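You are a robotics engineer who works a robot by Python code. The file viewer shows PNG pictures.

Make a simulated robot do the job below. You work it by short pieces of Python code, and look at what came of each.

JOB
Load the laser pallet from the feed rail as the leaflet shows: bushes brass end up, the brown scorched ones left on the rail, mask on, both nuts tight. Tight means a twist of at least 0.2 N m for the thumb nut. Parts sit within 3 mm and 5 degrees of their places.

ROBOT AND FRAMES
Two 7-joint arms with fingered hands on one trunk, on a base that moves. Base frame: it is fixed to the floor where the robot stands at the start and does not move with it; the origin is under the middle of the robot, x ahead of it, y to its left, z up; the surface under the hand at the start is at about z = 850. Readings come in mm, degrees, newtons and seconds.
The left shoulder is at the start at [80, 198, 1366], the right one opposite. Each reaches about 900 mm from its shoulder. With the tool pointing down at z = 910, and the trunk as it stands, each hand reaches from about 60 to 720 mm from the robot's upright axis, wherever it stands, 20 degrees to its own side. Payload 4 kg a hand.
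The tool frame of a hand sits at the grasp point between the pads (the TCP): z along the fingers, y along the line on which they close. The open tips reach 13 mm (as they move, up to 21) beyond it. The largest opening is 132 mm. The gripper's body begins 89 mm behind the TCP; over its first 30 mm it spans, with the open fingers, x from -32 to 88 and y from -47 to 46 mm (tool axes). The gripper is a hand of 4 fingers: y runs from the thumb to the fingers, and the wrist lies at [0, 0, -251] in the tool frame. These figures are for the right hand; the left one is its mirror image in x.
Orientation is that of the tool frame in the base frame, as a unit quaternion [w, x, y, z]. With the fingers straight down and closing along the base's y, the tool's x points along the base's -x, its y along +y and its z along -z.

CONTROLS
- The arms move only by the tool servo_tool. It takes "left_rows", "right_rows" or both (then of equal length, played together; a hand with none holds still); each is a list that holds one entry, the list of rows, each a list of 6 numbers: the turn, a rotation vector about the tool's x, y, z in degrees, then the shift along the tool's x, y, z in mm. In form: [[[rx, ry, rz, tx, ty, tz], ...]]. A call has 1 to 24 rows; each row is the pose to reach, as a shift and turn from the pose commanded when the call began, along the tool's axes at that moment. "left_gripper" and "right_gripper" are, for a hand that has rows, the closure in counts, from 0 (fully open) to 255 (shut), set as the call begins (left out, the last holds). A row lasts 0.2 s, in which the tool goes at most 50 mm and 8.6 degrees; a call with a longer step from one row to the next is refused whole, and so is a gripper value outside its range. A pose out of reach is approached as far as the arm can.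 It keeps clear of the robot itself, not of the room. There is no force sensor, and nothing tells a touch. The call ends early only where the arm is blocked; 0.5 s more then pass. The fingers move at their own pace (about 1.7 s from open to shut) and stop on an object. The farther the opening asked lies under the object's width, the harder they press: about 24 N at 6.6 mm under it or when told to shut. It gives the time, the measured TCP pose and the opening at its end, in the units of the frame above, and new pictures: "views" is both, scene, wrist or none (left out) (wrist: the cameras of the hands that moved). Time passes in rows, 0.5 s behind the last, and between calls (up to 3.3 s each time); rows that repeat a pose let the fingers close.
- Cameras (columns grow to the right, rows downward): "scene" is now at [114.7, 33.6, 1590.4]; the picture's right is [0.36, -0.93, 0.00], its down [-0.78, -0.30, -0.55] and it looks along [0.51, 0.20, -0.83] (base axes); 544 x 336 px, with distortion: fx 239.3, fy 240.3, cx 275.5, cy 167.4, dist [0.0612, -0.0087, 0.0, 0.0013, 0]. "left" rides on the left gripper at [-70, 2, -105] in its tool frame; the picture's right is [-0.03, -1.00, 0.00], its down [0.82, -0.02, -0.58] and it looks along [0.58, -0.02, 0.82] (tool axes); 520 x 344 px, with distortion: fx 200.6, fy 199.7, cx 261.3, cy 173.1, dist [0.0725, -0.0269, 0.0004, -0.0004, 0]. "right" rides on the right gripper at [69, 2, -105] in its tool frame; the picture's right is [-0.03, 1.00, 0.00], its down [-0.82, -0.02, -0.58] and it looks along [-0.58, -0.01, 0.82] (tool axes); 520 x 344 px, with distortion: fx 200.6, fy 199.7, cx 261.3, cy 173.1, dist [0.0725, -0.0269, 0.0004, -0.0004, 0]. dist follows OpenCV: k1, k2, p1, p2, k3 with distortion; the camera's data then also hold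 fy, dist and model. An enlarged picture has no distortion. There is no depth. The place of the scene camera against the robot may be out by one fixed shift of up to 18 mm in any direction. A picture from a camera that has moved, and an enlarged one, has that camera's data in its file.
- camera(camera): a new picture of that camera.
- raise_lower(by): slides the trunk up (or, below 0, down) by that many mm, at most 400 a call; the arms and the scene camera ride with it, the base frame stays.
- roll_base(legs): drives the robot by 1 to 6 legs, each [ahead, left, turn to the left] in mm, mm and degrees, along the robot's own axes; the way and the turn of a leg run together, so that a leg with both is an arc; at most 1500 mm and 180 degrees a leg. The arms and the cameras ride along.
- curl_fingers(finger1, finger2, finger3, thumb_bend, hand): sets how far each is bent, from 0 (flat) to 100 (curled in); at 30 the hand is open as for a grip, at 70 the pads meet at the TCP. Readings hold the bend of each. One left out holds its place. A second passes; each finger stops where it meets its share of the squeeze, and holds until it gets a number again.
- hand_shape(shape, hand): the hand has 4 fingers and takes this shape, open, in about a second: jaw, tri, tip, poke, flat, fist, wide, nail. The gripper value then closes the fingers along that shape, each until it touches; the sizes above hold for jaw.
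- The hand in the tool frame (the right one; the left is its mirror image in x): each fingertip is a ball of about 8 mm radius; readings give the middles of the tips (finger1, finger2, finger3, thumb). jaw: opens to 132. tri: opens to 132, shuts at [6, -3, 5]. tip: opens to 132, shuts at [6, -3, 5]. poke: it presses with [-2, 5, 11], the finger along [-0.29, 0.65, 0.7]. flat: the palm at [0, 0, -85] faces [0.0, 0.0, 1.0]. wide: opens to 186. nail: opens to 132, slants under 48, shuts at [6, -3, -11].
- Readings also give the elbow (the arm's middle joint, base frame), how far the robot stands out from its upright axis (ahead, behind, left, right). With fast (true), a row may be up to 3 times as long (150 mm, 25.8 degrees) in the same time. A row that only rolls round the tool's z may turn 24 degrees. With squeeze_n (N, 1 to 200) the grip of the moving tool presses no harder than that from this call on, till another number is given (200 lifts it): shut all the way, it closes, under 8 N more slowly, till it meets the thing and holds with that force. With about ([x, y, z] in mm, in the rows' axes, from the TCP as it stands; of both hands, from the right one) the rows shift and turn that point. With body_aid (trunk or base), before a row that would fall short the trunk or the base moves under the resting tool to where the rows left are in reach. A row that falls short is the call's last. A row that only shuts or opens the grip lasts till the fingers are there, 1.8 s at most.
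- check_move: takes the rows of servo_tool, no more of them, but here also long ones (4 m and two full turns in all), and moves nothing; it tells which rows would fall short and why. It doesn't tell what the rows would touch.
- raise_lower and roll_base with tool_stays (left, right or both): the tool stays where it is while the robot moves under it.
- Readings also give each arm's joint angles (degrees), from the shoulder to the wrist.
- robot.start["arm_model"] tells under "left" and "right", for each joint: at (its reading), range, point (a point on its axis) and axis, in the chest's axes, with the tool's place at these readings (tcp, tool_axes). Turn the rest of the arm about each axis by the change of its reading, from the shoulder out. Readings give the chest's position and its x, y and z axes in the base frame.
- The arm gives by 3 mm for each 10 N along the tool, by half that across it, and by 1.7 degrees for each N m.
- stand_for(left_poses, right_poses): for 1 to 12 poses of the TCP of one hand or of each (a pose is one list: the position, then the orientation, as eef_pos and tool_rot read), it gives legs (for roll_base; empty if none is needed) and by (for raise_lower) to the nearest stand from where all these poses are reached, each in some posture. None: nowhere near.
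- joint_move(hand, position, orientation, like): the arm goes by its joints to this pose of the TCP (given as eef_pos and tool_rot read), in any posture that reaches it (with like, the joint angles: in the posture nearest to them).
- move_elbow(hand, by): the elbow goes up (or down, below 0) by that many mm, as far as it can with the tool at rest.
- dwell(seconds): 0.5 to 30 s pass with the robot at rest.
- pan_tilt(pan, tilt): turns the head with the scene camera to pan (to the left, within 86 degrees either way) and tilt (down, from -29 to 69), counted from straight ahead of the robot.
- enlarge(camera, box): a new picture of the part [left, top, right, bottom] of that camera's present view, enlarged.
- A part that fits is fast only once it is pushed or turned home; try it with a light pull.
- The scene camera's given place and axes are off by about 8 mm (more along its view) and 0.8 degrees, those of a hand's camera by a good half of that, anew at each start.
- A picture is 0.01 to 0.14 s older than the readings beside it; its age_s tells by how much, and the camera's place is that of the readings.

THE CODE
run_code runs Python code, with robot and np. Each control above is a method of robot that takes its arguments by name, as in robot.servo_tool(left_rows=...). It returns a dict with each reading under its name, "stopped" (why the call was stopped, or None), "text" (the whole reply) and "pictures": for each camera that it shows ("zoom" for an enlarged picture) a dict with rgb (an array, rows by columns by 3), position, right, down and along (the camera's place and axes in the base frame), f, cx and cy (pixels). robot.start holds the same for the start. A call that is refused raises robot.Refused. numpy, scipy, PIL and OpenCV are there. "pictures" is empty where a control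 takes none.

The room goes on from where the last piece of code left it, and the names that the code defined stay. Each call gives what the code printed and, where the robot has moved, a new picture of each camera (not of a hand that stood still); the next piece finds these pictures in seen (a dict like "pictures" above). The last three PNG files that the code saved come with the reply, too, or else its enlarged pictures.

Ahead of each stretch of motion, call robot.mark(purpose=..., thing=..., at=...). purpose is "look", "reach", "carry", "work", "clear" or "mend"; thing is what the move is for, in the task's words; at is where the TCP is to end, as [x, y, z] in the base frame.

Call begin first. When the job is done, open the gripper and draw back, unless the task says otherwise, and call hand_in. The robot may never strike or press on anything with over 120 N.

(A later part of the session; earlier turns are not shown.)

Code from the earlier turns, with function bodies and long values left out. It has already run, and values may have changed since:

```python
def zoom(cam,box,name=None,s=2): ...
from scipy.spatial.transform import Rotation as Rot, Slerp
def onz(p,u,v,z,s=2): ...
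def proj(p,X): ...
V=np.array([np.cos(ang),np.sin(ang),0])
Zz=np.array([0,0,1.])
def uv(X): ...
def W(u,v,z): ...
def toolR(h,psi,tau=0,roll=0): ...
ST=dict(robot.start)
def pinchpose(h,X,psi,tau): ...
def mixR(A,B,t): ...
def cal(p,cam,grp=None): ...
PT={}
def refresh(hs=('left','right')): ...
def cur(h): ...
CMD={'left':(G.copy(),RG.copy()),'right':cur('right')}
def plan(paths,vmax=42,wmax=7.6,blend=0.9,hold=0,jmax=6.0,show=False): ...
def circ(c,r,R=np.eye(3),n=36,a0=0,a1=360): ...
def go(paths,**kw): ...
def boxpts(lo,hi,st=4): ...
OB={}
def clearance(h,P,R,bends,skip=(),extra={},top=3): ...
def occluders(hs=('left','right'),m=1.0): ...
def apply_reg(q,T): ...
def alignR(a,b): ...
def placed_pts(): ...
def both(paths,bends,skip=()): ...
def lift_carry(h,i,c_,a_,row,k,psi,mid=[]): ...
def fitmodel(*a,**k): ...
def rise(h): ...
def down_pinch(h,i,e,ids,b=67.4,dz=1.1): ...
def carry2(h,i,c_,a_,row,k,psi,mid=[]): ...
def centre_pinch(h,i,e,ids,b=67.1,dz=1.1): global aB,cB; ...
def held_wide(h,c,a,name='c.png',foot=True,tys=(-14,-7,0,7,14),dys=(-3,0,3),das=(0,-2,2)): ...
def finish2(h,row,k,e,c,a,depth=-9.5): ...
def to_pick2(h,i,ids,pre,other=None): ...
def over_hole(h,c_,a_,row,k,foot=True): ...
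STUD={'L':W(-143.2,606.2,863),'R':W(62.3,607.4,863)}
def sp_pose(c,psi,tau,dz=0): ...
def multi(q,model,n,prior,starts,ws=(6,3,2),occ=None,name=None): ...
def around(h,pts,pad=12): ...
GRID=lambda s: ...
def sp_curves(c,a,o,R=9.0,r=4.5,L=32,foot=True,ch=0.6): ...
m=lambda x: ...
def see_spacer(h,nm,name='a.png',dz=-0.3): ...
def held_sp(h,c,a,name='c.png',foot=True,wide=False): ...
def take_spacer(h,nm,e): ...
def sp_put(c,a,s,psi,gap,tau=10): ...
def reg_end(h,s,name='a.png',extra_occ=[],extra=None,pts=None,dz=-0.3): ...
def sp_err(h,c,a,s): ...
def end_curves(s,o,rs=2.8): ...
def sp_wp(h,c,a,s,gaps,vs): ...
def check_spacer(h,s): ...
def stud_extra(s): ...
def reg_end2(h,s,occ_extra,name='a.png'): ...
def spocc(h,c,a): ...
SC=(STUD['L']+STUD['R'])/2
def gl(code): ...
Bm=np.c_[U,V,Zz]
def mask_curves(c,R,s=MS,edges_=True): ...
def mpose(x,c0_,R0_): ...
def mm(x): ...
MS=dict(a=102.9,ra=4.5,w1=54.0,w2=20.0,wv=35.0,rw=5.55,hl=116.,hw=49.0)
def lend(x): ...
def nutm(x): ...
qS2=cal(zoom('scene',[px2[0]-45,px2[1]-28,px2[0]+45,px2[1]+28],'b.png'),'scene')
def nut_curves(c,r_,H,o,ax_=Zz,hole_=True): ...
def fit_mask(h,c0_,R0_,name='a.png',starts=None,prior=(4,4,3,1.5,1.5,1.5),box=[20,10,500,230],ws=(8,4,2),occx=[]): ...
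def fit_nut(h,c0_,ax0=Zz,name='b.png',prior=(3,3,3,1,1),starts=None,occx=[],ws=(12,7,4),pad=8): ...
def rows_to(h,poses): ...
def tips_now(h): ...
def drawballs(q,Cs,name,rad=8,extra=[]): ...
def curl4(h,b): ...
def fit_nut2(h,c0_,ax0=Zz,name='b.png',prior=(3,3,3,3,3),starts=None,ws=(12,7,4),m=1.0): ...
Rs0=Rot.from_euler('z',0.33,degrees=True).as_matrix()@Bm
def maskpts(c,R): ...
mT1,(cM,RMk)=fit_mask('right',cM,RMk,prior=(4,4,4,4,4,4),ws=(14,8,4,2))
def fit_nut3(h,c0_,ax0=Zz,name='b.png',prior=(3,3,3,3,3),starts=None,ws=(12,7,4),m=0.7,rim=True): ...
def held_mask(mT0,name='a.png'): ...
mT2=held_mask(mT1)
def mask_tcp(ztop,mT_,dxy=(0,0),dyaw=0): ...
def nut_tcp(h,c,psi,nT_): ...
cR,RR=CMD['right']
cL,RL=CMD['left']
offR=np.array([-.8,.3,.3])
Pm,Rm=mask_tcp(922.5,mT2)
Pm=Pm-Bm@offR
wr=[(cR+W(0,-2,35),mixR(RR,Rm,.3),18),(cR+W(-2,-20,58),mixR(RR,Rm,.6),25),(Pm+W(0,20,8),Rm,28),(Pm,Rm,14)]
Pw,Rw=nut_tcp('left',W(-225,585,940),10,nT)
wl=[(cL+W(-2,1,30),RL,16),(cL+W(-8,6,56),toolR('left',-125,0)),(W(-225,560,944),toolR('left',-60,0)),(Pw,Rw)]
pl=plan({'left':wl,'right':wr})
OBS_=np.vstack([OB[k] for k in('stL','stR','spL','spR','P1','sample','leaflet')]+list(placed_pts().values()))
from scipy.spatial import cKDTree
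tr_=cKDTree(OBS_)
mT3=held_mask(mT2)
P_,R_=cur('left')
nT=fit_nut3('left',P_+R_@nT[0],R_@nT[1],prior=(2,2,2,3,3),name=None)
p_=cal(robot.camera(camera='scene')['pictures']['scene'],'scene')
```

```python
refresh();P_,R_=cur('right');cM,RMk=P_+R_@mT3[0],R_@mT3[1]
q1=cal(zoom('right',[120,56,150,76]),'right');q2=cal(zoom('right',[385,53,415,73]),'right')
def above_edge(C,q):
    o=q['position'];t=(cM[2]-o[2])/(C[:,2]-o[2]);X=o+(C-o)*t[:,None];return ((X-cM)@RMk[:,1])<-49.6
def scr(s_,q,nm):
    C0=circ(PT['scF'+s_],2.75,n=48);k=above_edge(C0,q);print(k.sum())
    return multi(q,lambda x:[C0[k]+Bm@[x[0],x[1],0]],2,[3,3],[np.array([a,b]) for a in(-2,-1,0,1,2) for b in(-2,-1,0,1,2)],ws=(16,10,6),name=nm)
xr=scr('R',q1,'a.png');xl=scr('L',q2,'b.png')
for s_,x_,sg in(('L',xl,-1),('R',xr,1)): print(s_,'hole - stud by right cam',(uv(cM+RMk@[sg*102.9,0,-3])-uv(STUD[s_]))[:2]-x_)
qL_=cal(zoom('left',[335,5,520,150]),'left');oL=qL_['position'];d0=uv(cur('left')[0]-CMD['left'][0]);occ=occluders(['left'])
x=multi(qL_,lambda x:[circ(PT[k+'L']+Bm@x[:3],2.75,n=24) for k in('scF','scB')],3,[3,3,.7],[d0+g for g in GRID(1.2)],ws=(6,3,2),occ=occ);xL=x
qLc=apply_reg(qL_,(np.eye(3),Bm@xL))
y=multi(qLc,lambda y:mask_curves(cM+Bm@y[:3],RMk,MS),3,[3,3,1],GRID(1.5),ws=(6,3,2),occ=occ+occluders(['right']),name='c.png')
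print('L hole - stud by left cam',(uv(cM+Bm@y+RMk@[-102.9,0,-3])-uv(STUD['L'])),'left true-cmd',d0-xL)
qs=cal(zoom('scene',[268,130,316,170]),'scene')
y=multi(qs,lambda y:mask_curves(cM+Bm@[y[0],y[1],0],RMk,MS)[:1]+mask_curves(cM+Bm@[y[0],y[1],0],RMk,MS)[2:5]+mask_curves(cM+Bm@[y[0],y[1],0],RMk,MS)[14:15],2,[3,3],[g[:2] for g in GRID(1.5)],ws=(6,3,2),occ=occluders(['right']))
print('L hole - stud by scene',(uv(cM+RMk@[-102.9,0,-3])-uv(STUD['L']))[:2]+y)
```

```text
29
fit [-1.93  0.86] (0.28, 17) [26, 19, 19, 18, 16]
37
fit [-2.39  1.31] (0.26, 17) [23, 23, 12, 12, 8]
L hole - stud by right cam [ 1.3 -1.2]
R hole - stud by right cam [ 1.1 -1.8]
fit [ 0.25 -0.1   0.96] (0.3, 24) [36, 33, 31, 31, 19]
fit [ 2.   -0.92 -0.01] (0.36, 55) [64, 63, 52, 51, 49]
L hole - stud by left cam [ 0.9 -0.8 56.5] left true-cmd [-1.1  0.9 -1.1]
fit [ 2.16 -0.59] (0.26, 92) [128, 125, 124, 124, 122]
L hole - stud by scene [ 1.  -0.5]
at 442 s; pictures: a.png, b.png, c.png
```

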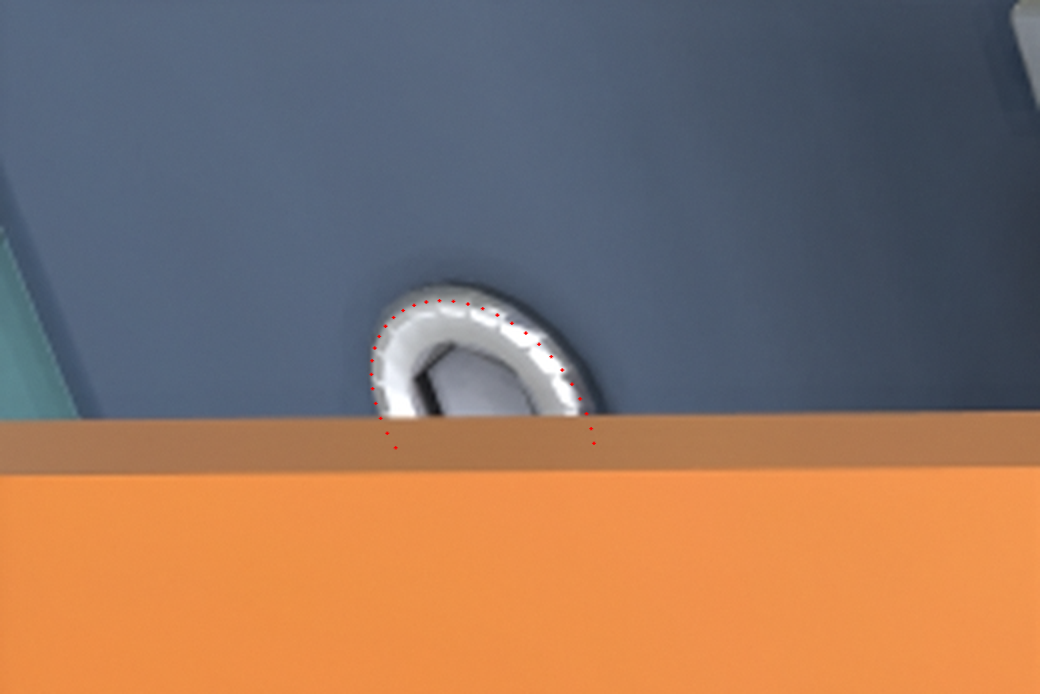

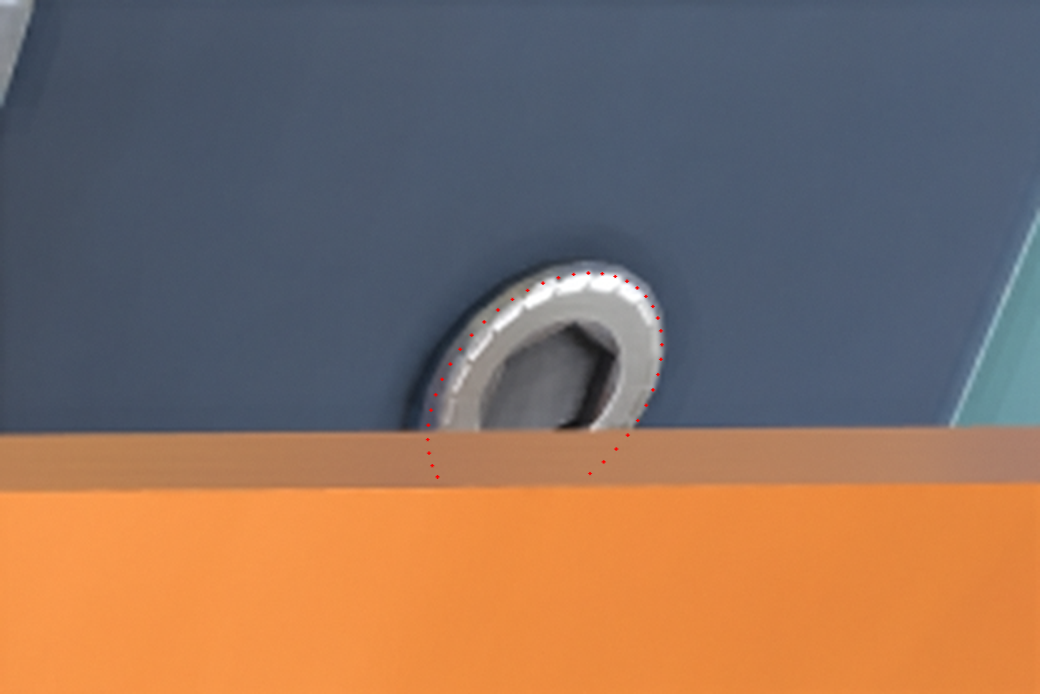

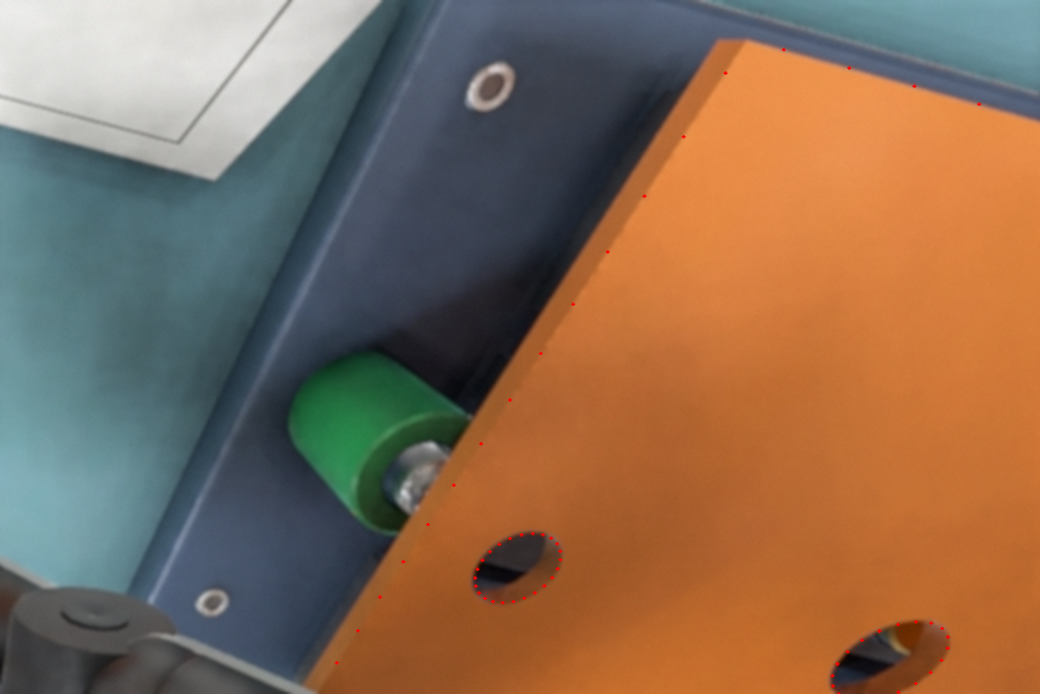

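```python
def mask_err(names=('a.png','b.png')):
    global mT3,cM,RMk
    mT3=held_mask(mT3,None);P_,R_=cur('right');cM,RMk=P_+R_@mT3[0],R_@mT3[1]
    qL_=cal(zoom('left',[335,5,520,150]),'left');occ=occluders(['left'])
    qLc=apply_reg(qL_,(np.eye(3),Bm@xL))
    y=multi(qLc,lambda y:mask_curves(cM+Bm@y[:3],RMk,MS),3,[3,3,1],GRID(1.5),ws=(6,3,2),occ=occ+occluders(['right']))
    print('L hole - stud by left cam',(uv(cM+Bm@y+RMk@[-102.9,0,-3])-uv(STUD['L'])))
    zoom('left',[370,70,440,135],names[0])
    qs=cal(zoom('scene',[268,130,316,175]),'scene')
    def md(y):
        C=mask_curves(cM+Bm@[y[0],y[1],0],Rot.from_euler('z',y[2],degrees=True).as_matrix()@RMk,MS);return C[:8]+C[14:15]+[C[16],C[18]]
    y=multi(qs,md,3,[3,3,1],[g[:2] for g in GRID(1.5)],ws=(6,3,2),occ=occluders(['right']),name=names[1]);Rk=Rot.from_euler('z',y[2],degrees=True).as_matrix()@RMk
    for s_,sg in(('L',-1),('R',1)): print(s_,'hole - stud by scene',(uv(cM+Rk@[sg*102.9,0,-3])-uv(STUD[s_]))[:2]+y[:2])
cR,RR=CMD['right'];Rz_=Rot.from_euler('z',.15,degrees=True).as_matrix()
r=go({'right':[(cR+W(-1.05,1.05,-5.6),Rz_@RR,3)]})
mask_err()
```

```text
t=442.9 stopped=None
 right uv=[-43.3 607.9 938.2] gap=9.1 q=[-20, 3, 60, 38, 38, -120, -31]
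   err right [-1.75 -0.78  0.96] [ 0.    0.14 -0.4 ] rows 4
fit [0.01 0.03 0.02 0.03 0.11 0.  ] (0.14, 192) [303, 302, 302, 302, 302]
mask [-42.5 606.8 917.4] [0.1 0.3 0.1] pinch lines [[-0.5, -16.4, 14.4], [-1.0, 19.5, 17.2]]
fit [ 1.3  -0.71 -0.71] (0.26, 61) [80, 80, 80, 80, 79]
L hole - stud by left cam [-1.  -0.3 51.2]
fit [ 1.6  -0.75  0.18] (0.22, 117) [166, 166, 165, 165, 164]
L hole - stud by scene [-0.6 -0.6]
R hole - stud by scene [-0.4 -0.8]
at 443 s; pictures: scene, right, a.png, b.png
```

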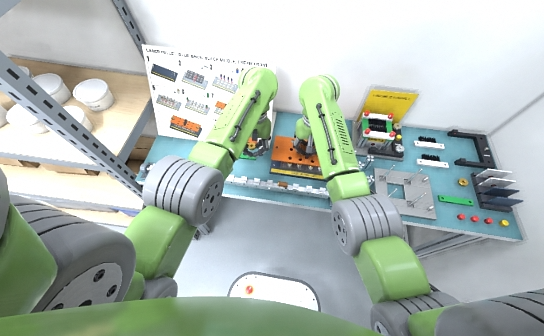

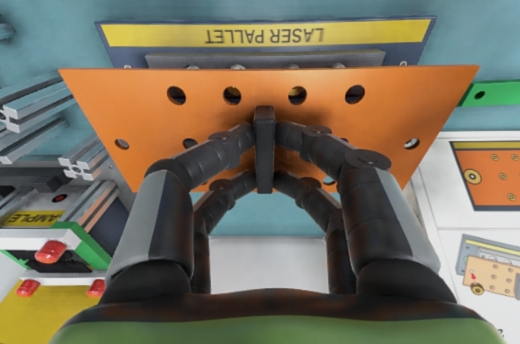

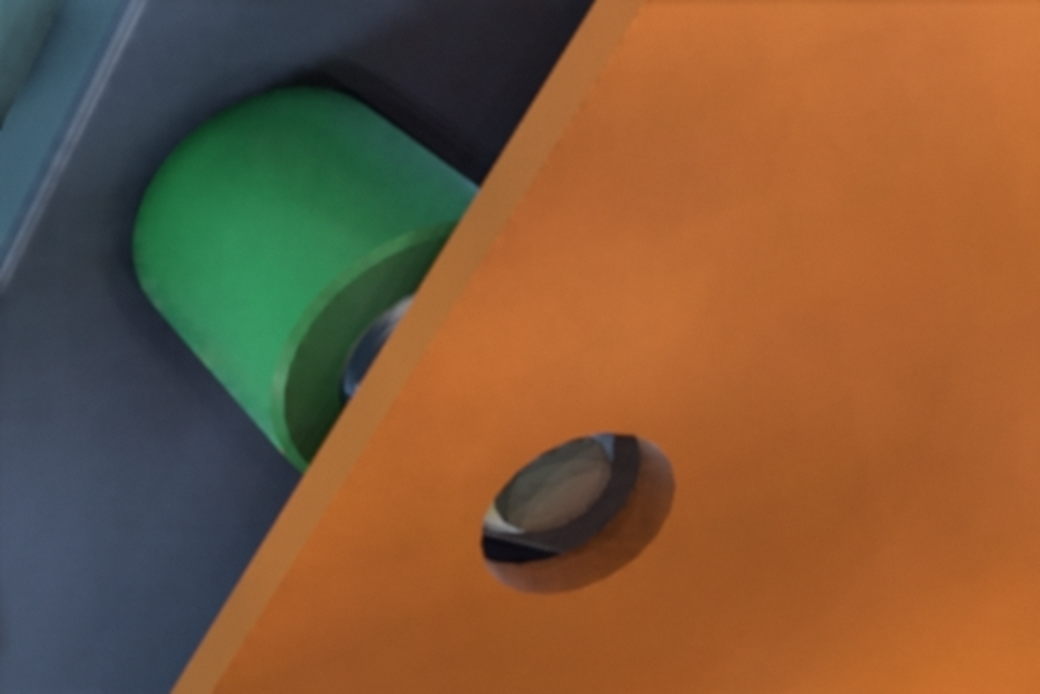

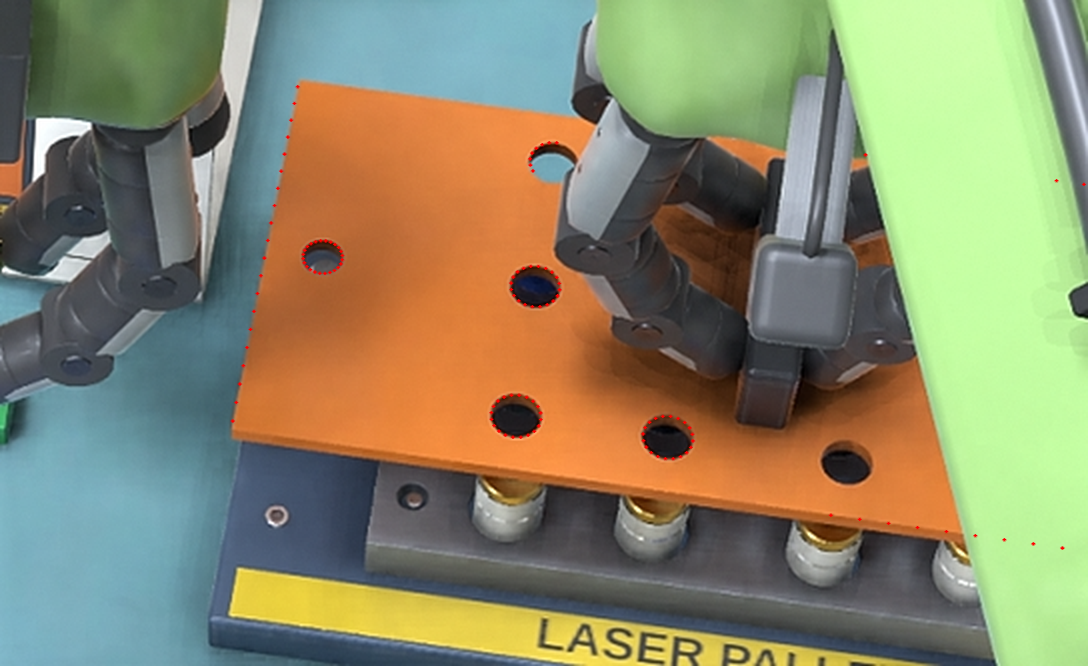

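```python
cR,RR=CMD['right']
r=go({'right':[(cR+W(.55,.6,-1.2),RR,1.5),(cR+W(.55,.6,-7),RR,2.5)]},blend=.5)
mask_err()
print(ST['right_fingertips'])
zoom('right',[100,125,145,160],'c.png')
```

```text
t=444.4 stopped=None
 right uv=[-41.5 608.  930.7] gap=9.1 q=[-20, 3, 59, 38, 38, -118, -32]
   err right [-0.47 -1.28  0.41] [-0.11  0.05 -0.36] rows 5
fit [-0.01 -0.2   0.03 -0.23  0.53  0.07] (0.18, 181) [271, 271, 269, 269, 268]
mask [-40.7 606.7 909.9] [-0.3  0.7  0.2] pinch lines [[-0.7, -16.3, 14.3], [-1.1, 19.6, 17.2]]
fit [0.67 0.7  0.48] (0.23, 65) [90, 90, 90, 90, 89]
L hole - stud by left cam [ 0.2  0.8 45.7]
fit [0.71 1.28 0.11] (0.18, 106) [161, 160, 158, 158, 157]
L hole - stud by scene [0.3 1.2]
R hole - stud by scene [0.6 1.1]
[[18.2, 11.3, 6.0], [-18.6, 10.2, 5.4], [-18.3, -12.3, 5.0], [18.1, -11.9, 7.1]]
at 444 s; pictures: scene, right, a.png, b.png, c.png
```

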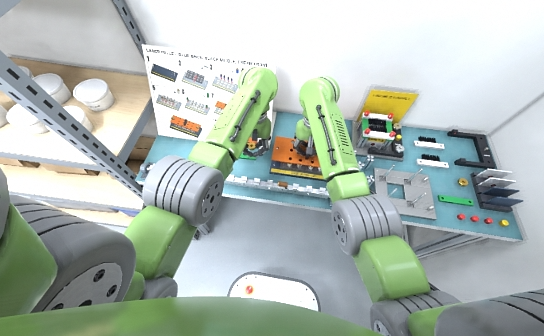

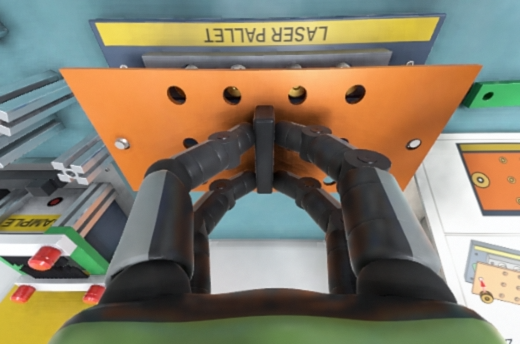

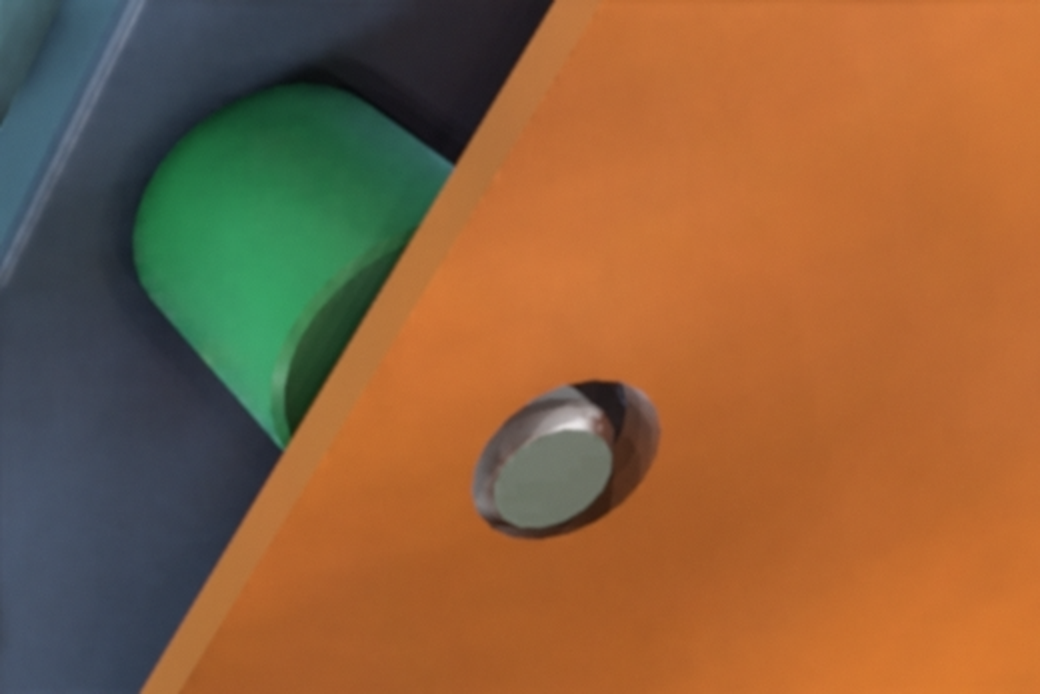

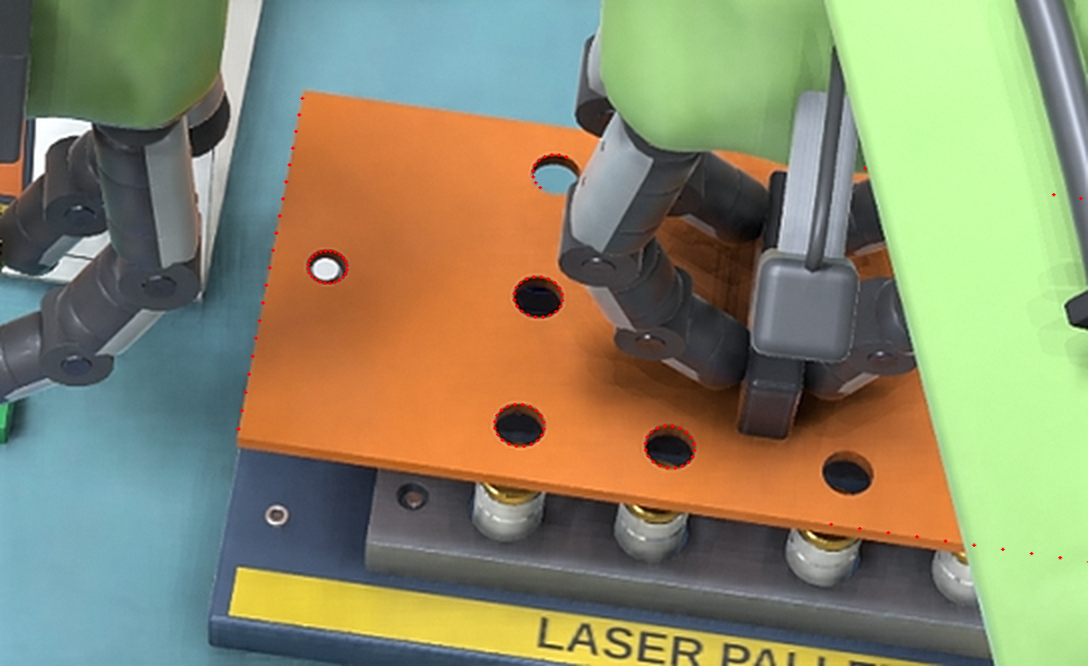

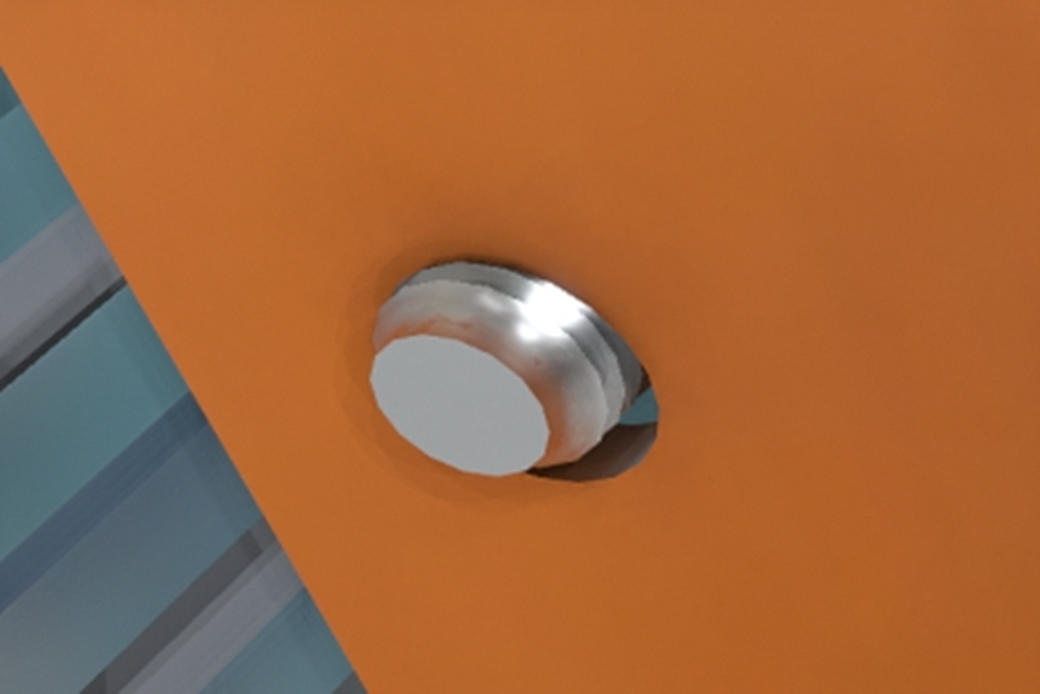

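```python
cR,RR=CMD['right'];Rl=Rot.from_rotvec(V*np.radians(-.3)).as_matrix()
r=go({'right':[(cR+W(-.3,-.8,-3),Rl@RR,3),(cR+W(-.3,-.8,-12.6),Rl@RR,3.5)]},blend=.5)
mask_err()
print(ST['right_fingertips'])
zoom('right',[100,125,150,165],'c.png')
```

```text
t=445.7 stopped=None
 right uv=[-42.2 609.1 920.2] gap=8.5 q=[-20, 3, 58, 38, 36, -116, -33]
   err right [-0.84  0.57  2.52] [-0.05 -0.02  0.02] rows 5
fit [-0.01  0.03  0.12  0.43 -0.43 -0.38] (0.29, 169) [223, 221, 221, 216, 215]
mask [-41.2 607.8 899.5] [ 0.2 -0.1  0.2] pinch lines [[-0.4, -16.2, 14.4], [-1.1, 19.7, 17.0]]
fit [ 1.2  -0.74 -0.98] (0.33, 88) [109, 106, 106, 105, 75]
L hole - stud by left cam [ 0.3  0.5 32.4]
fit [ 1.38 -0.92  0.28] (0.22, 108) [154, 153, 152, 152, 151]
L hole - stud by scene [ 0.5 -0.2]
R hole - stud by scene [0.8 0.3]
[[18.2, 11.3, 6.0], [-18.6, 10.2, 5.4], [-18.3, -12.3, 5.0], [18.1, -11.9, 7.1]]
at 446 s; pictures: scene, right, a.png, b.png, c.png
```

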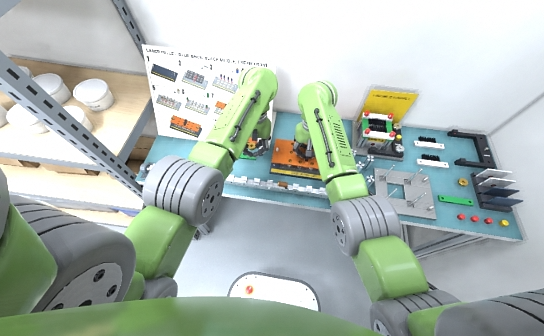

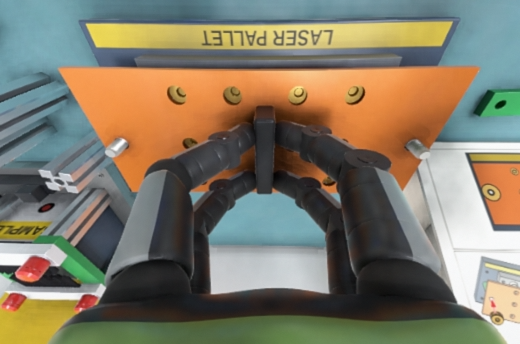

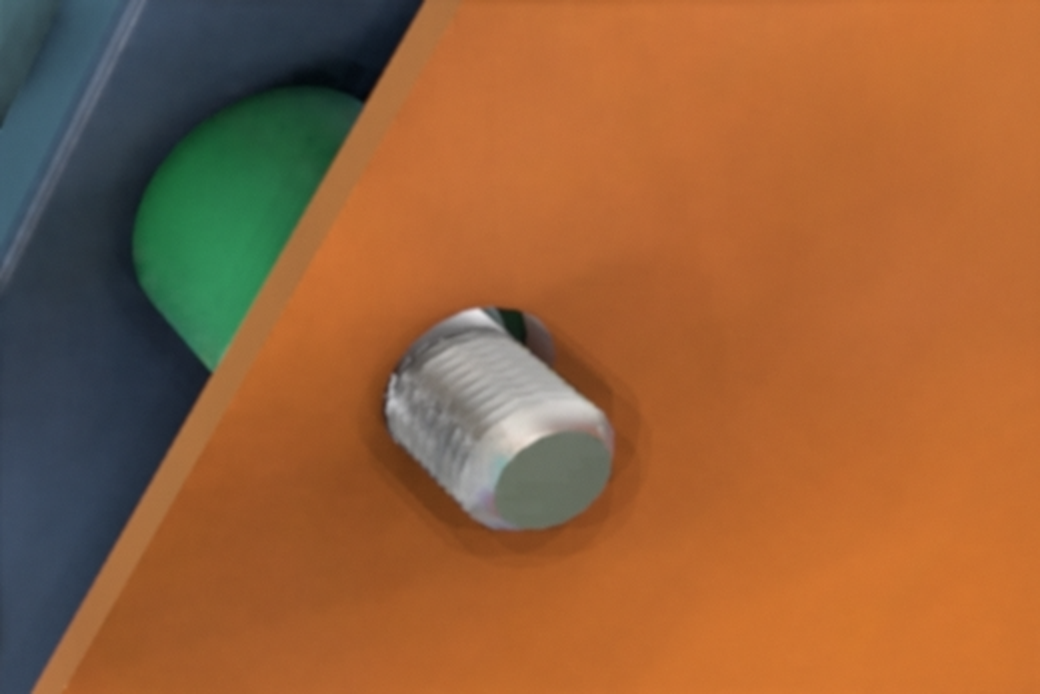

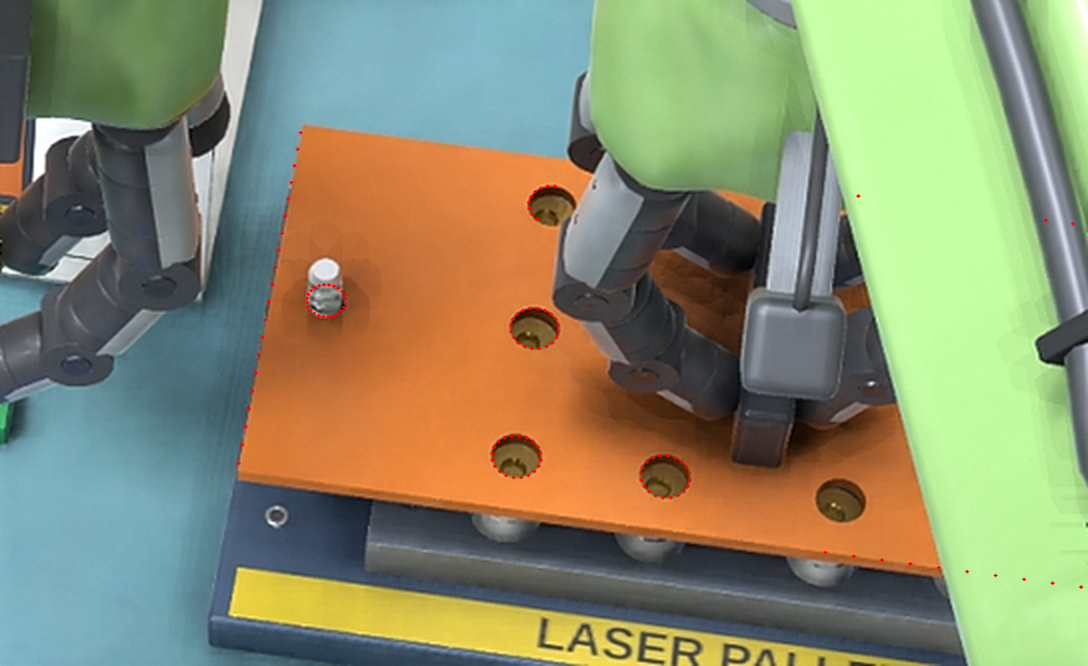

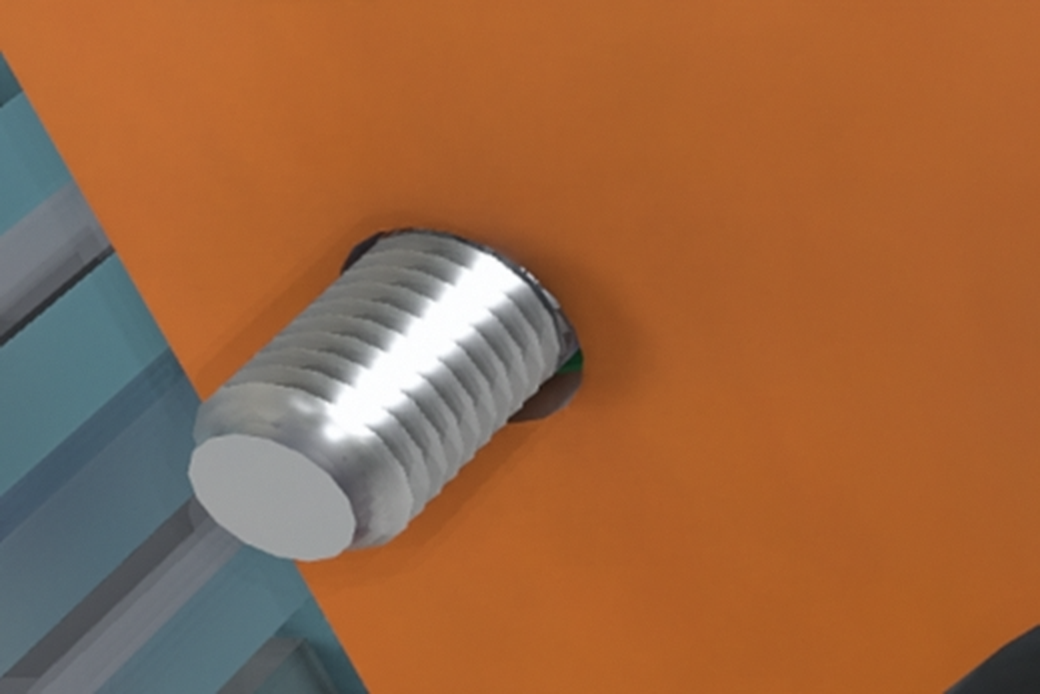

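```python
MTOP=898.4;cMk=np.r_[SC[:2],MTOP]+W(.6,.1,0);OB['mask']=maskpts(cMk,Rs0)
def vert(q,foot,top,zf):
    F=onz(q,*foot,zf);zs=np.arange(zf,zf+150,.25);d=np.linalg.norm(proj(q,np.c_[np.tile(F[:2],(len(zs),1)),zs])*2+.5-top,axis=1);return uv(F),zs[d.argmin()],d.min().round(1)
for f_,t_ in(((690,268),(818,178)),((688,372),(845,283)),((748,470),(882,392)),((778,580),(915,502))):
    print([vert(qS2,f_,t_,zf) for zf in(853,868)])
print('rack',[uv(onz(qS2,*c,852)) for c in((622,245),(725,640))],vert(qS2,(632,240),(667,217),853))
print('green',[uv(onz(qS2,*c,855.5)) for c in((270,488),(650,540),(660,605),(280,550))])
print('fork',[uv(onz(qS2,*c,849.3)) for c in((450,132),(758,174))],[uv(onz(qS2,*c,862)) for c in((470,110),(785,140))])
print('brush',[uv(onz(qS2,*c,858)) for c in((383,165),(375,105))])
print('jig',[uv(onz(qS2,*c,856)) for c in((152,252),(225,660))],vert(qS2,(88,328),(142,282),856),vert(qS2,(140,660),(200,625),856))
for n in('jigplate','jig0','jig1','jig2','jig3'):
    X=np.array([uv(x) for x in OB[n]]);print(n,X.min(0).round(),X.max(0).round())
zoom('scene',[420,130,530,235],'a.png')
```

```text
[(array([532.4, 641.6, 853. ]), np.float64(903.25), np.float64(6.5)), (array([519.9, 631.6, 868. ]), np.float64(917.25), np.float64(6.5))]
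[(array([524.1, 606.7, 853. ]), np.float64(910.5), np.float64(4.5)), (array([511.8, 597.5, 868. ]), np.float64(924.5), np.float64(4.4))]
[(array([533.6, 577.9, 853. ]), np.float64(902.0), np.float64(4.4)), (array([521.2, 569.3, 868. ]), np.float64(916.0), np.float64(4.4))]
[(array([533.9, 545.1, 853. ]), np.float64(902.0), np.float64(9.3)), (array([521.4, 537.2, 868. ]), np.float64(916.0), np.float64(9.3))]
rack [array([515.4, 646.8, 852. ]), array([516.2, 525.2, 852. ])] (array([517.8, 648.4, 853. ]), np.float64(867.25), np.float64(0.4))
green [array([399.4, 549.1, 855.5]), array([499.9, 550.3, 855.5]), array([498.3, 531. , 855.5]), array([399.2, 530.7, 855.5])]
fork [array([475.2, 679.9, 849.3]), array([562.7, 680.1, 849.3])] [array([472.9, 679.7, 862. ]), array([562.3, 684.4, 862. ])]
brush [array([447.1, 658.9, 858. ]), array([448.4, 679.7, 858. ])]
jig [array([377.4, 619.4, 856. ]), array([379.1, 495.4, 856. ])] (array([355.9, 591.2, 856. ]), np.float64(884.25), np.float64(1.1)) (array([356.6, 491.7, 856. ]), np.float64(883.75), np.float64(2.0))
jigplate [203. 462. 850.] [365. 635. 860.]
jig0 [224. 497. 853.] [229. 503. 943.]
jig1 [304. 498. 853.] [309. 504. 943.]
jig2 [303. 578. 853.] [309. 584. 943.]
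jig3 [223. 575. 853.] [229. 581. 943.]
at 446 s; pictures: a.png
```

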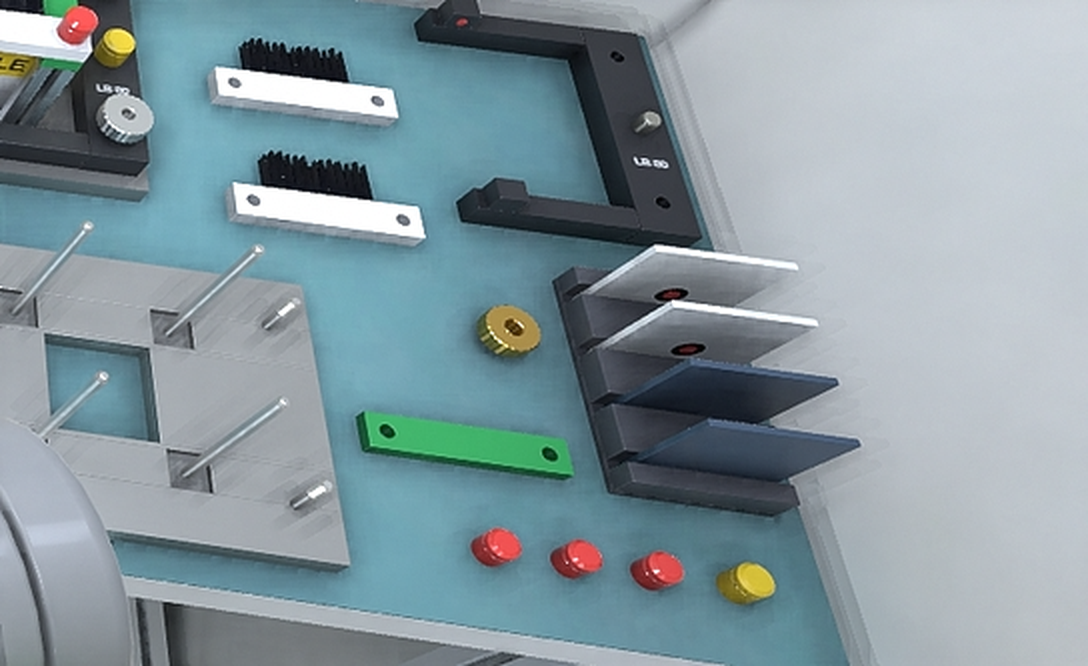

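```python
qa=cal(zoom('scene',[420,130,530,235]),'scene');print(qa['rgb'].shape,uv(onz(qa,715,250,849.3)),uv(onz(qa,850,640,849.3)))
OB['rack']=boxpts([515,525,850],[582,650,868]);OB['cards']=boxpts([514,535,868],[582,642,926]);OB['green2']=boxpts([398,530,850],[500,551,856])
OB['fork']=boxpts([472,678,850],[585,698,872]);OB['brush']=boxpts([345,658,850],[449,680,860]);OB['wallR']=boxpts([590,450,850],[592,820,1300],12)
print(uv(OB['rack'][0]),uv(OB['rack'][-1]))
psi2=255;PN2,RN2=pinchpose('right',np.r_[PT['nut2'][:2],860.3],psi2,1.5)
print(clearance('right',PN2,RN2,[60,72,72,60],(),{},6))
cR,RR=CMD['right'];cL,RL=CMD['left']
wr=[(cR+[0,0,2.5],RR,1.2),(cR+[0,0,22],RR,12),(cR+W(5,-3,60),RR,30),(W(120,585,1015),toolR('right',200,0)),(W(330,590,1015),toolR('right',235,0)),(PN2+W(-10,0,100),RN2),(PN2+[0,0,55],RN2,30),(PN2+[0,0,20],RN2,16)]
offL=np.array([-.7,.7,-.8])
Pn,Rn=nut_tcp('left',np.r_[STUD['L'][:2],930.5],10,nT);Pn=Pn-Bm@offL
wl=[(cL+W(0,0,1),RL,.14),(Pn+W(-25,-5,10),Rn,22),(Pn,Rn,10)]
both({'left':wl,'right':wr},{'left':[61,71,71,65],'right':[60]*4},skip=())
pl=plan({'left':wl,'right':wr})
print([clearance('right',P,R,[60]*4,(),{},1)[0][:2] for P,R in pl['right']])
print([uv(P).round().tolist() for P,R in pl['left']][::3])
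```

```text
(333, 544, 3) [610.6 684.1 849.3] [616.5 467.4 849.3]
[515. 525. 850.] [582. 650. 868.]
[(np.float64(2.9), 'table', ''), (10.4, 'cards', 'PIP'), (10.5, 'brush', 'DIP'), (15.5, 'rack', 'DIP'), (18.7, 'green2', 'DIP'), (22.5, 'fork', 'DIP')]
left rows 27 ik err 0.2 qend [ -19   12   73    2   36 -117  158] min [ -19   -6   73    2   34 -118  150] max [ -11   12   90    6   37 -117  158]
right rows 27 ik err 0.2 qend [  37   55   -1   29   32 -100 -171] min [ -20   -7   -1   29   32 -149 -171] max [  37   55   77   47   61 -100  -29]
left minj2 -6.0 ((12.7, 'stL', 'distal'), 23)
right minj2 -7.0 ((5.6, 'mask', 'distal'), 1)
arm distance [145 145 145 144 144 154 192 234 274 315 354 385 387 388 389 392 394 397 400 404 409 415 417 417 417 418 419]
[(4.6, 'mask'), (5.6, 'mask'), (8.2, 'mask'), (11.4, 'mask'), (22.1, 'mask'), (42.3, 'mask'), (55.6, 'mask'), (73.1, 'stR'), (79.9, 'P2'), (86.1, 'sample'), (65.0, 'jig3'), (59.2, 'jig3'), (61.0, 'jig3'), (59.7, 'jig2'), (61.5, 'jig2'), (55.6, 'jig2'), (51.7, 'jig2'), (55.6, 'jig2'), (66.2, 'jig2'), (78.3, 'cards'), (58.4, 'cards'), (39.4, 'cards'), (25.1, 'cards'), (14.0, 'cards'), (12.3, 'cards'), (12.2, 'cards'), (11.1, 'cards')]
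[[-217.0, 568.0, 943.0], [-217.0, 568.0, 944.0], [-217.0, 568.0, 944.0], [-217.0, 568.0, 944.0], [-214.0, 569.0, 944.0], [-186.0, 577.0, 945.0], [-165.0, 583.0, 946.0], [-152.0, 586.0, 943.0], [-138.0, 588.0, 937.0]]
at 446 s; pictures: 1521_zoom.png
```

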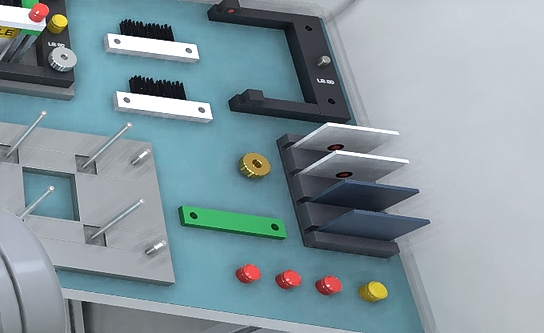

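```python
OB['wallR']=boxpts([612,450,850],[614,820,1300],12)
psi2=251;PN2,RN2=pinchpose('right',np.r_[PT['nut2'][:2],860.3],psi2,1.5)
print(clearance('right',PN2,RN2,[60,72,72,60],(),{},4))
wr=wr[:5]+[(PN2+W(-10,0,100),RN2),(PN2+[0,0,60],RN2,30),(PN2+[0,0,24],RN2,16)]
pl=plan({'left':wl,'right':wr},show=True)
print(robot.check_move(left_rows=rows_to('left',pl['left'][1::2]+[pl['left'][-1]]),right_rows=rows_to('right',pl['right'][1::2]+[pl['right'][-1]]))['text'][:120])
robot.mark(purpose='carry',thing='left thumb nut (left hand); the right hand leaves the mask and reaches for the other nut',at=[float(x) for x in Pn])
r=go({'left':wl,'right':wr},grip={'right':192})
P_,R_=cur('left');nT=fit_nut3('left',P_+R_@nT[0],R_@nT[1],prior=(2,2,2,3,3),name='a.png')
nT2=fit_nut3('right',PT['nut2'],prior=(3,3,2,.2,.2),name='b.png',starts=[np.array([a_,b_,0]) for a_ in(-3,-1.5,0,1.5,3) for b_ in(-3,-1.5,0,1.5,3)])
p_=cal(robot.camera(camera='scene')['pictures']['scene'],'scene')
px1=proj(p_,STUD['L']+[0,0,55])[0];zoom('scene',[px1[0]-24,px1[1]-15,px1[0]+24,px1[1]+15],'c.png')
```

```text
[(np.float64(2.9), 'table', ''), (7.2, 'cards', 'PIP'), (10.0, 'brush', 'DIP'), (13.2, 'rack', 'DIP')]
left rows 27 ik err 0.2 qend [ -19   12   73    2   36 -117  158] min [ -19   -6   73    2   34 -118  150] max [ -11   12   90    6   37 -117  158]
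right rows 27 ik err 0.2 qend [  37   54    0   29   33 -101 -167] min [ -20   -7    0   29   33 -149 -167] max [  37   54   77   47   61 -101  -29]
every row is in reach
left fingertips at the last pose, as now bent (base frame): [[544.0, 304.0, 930.0], [518.0, 276.0,
t=453.9 stopped=None
 left uv=[-134.3  589.2  934.9] gap=21.0 q=[-19, 12, 74, 1, 36, -116, 158]
 right uv=[462.8 614.2 890.1] gap=32.8 q=[37, 52, 2, 29, 33, -102, -166]
   err left [-0.09  0.04 -0.98] [ 0.16 -0.04 -0.2 ] rows 27
   err right [-0.62  0.75  0.36] [ 0.01  0.24 -0.12] rows 27
fit [-0.02 -0.11 -0.2  -0.91  0.61] (0.35, 76) [86, 79, 78, 78, 77]
nut top in tool [-17.79   4.86   3.74] axis [ 0.08  0.1  -0.99] world [-142.55  605.47  930.16] tilt [-0.75  0.57 -0.  ]
fit [ 0.93 -0.03  2.52 -1.01 -1.88] (0.46, 106) [103, 102, 101, 100, 99]
nut top in tool [20.35  0.16 25.3 ] axis [-0.07 -0.   -1.  ] world [481.23 607.57 864.22] tilt [-1.01 -1.88  0.  ]
at 454 s; pictures: scene, right, left, a.png, b.png, c.png
```

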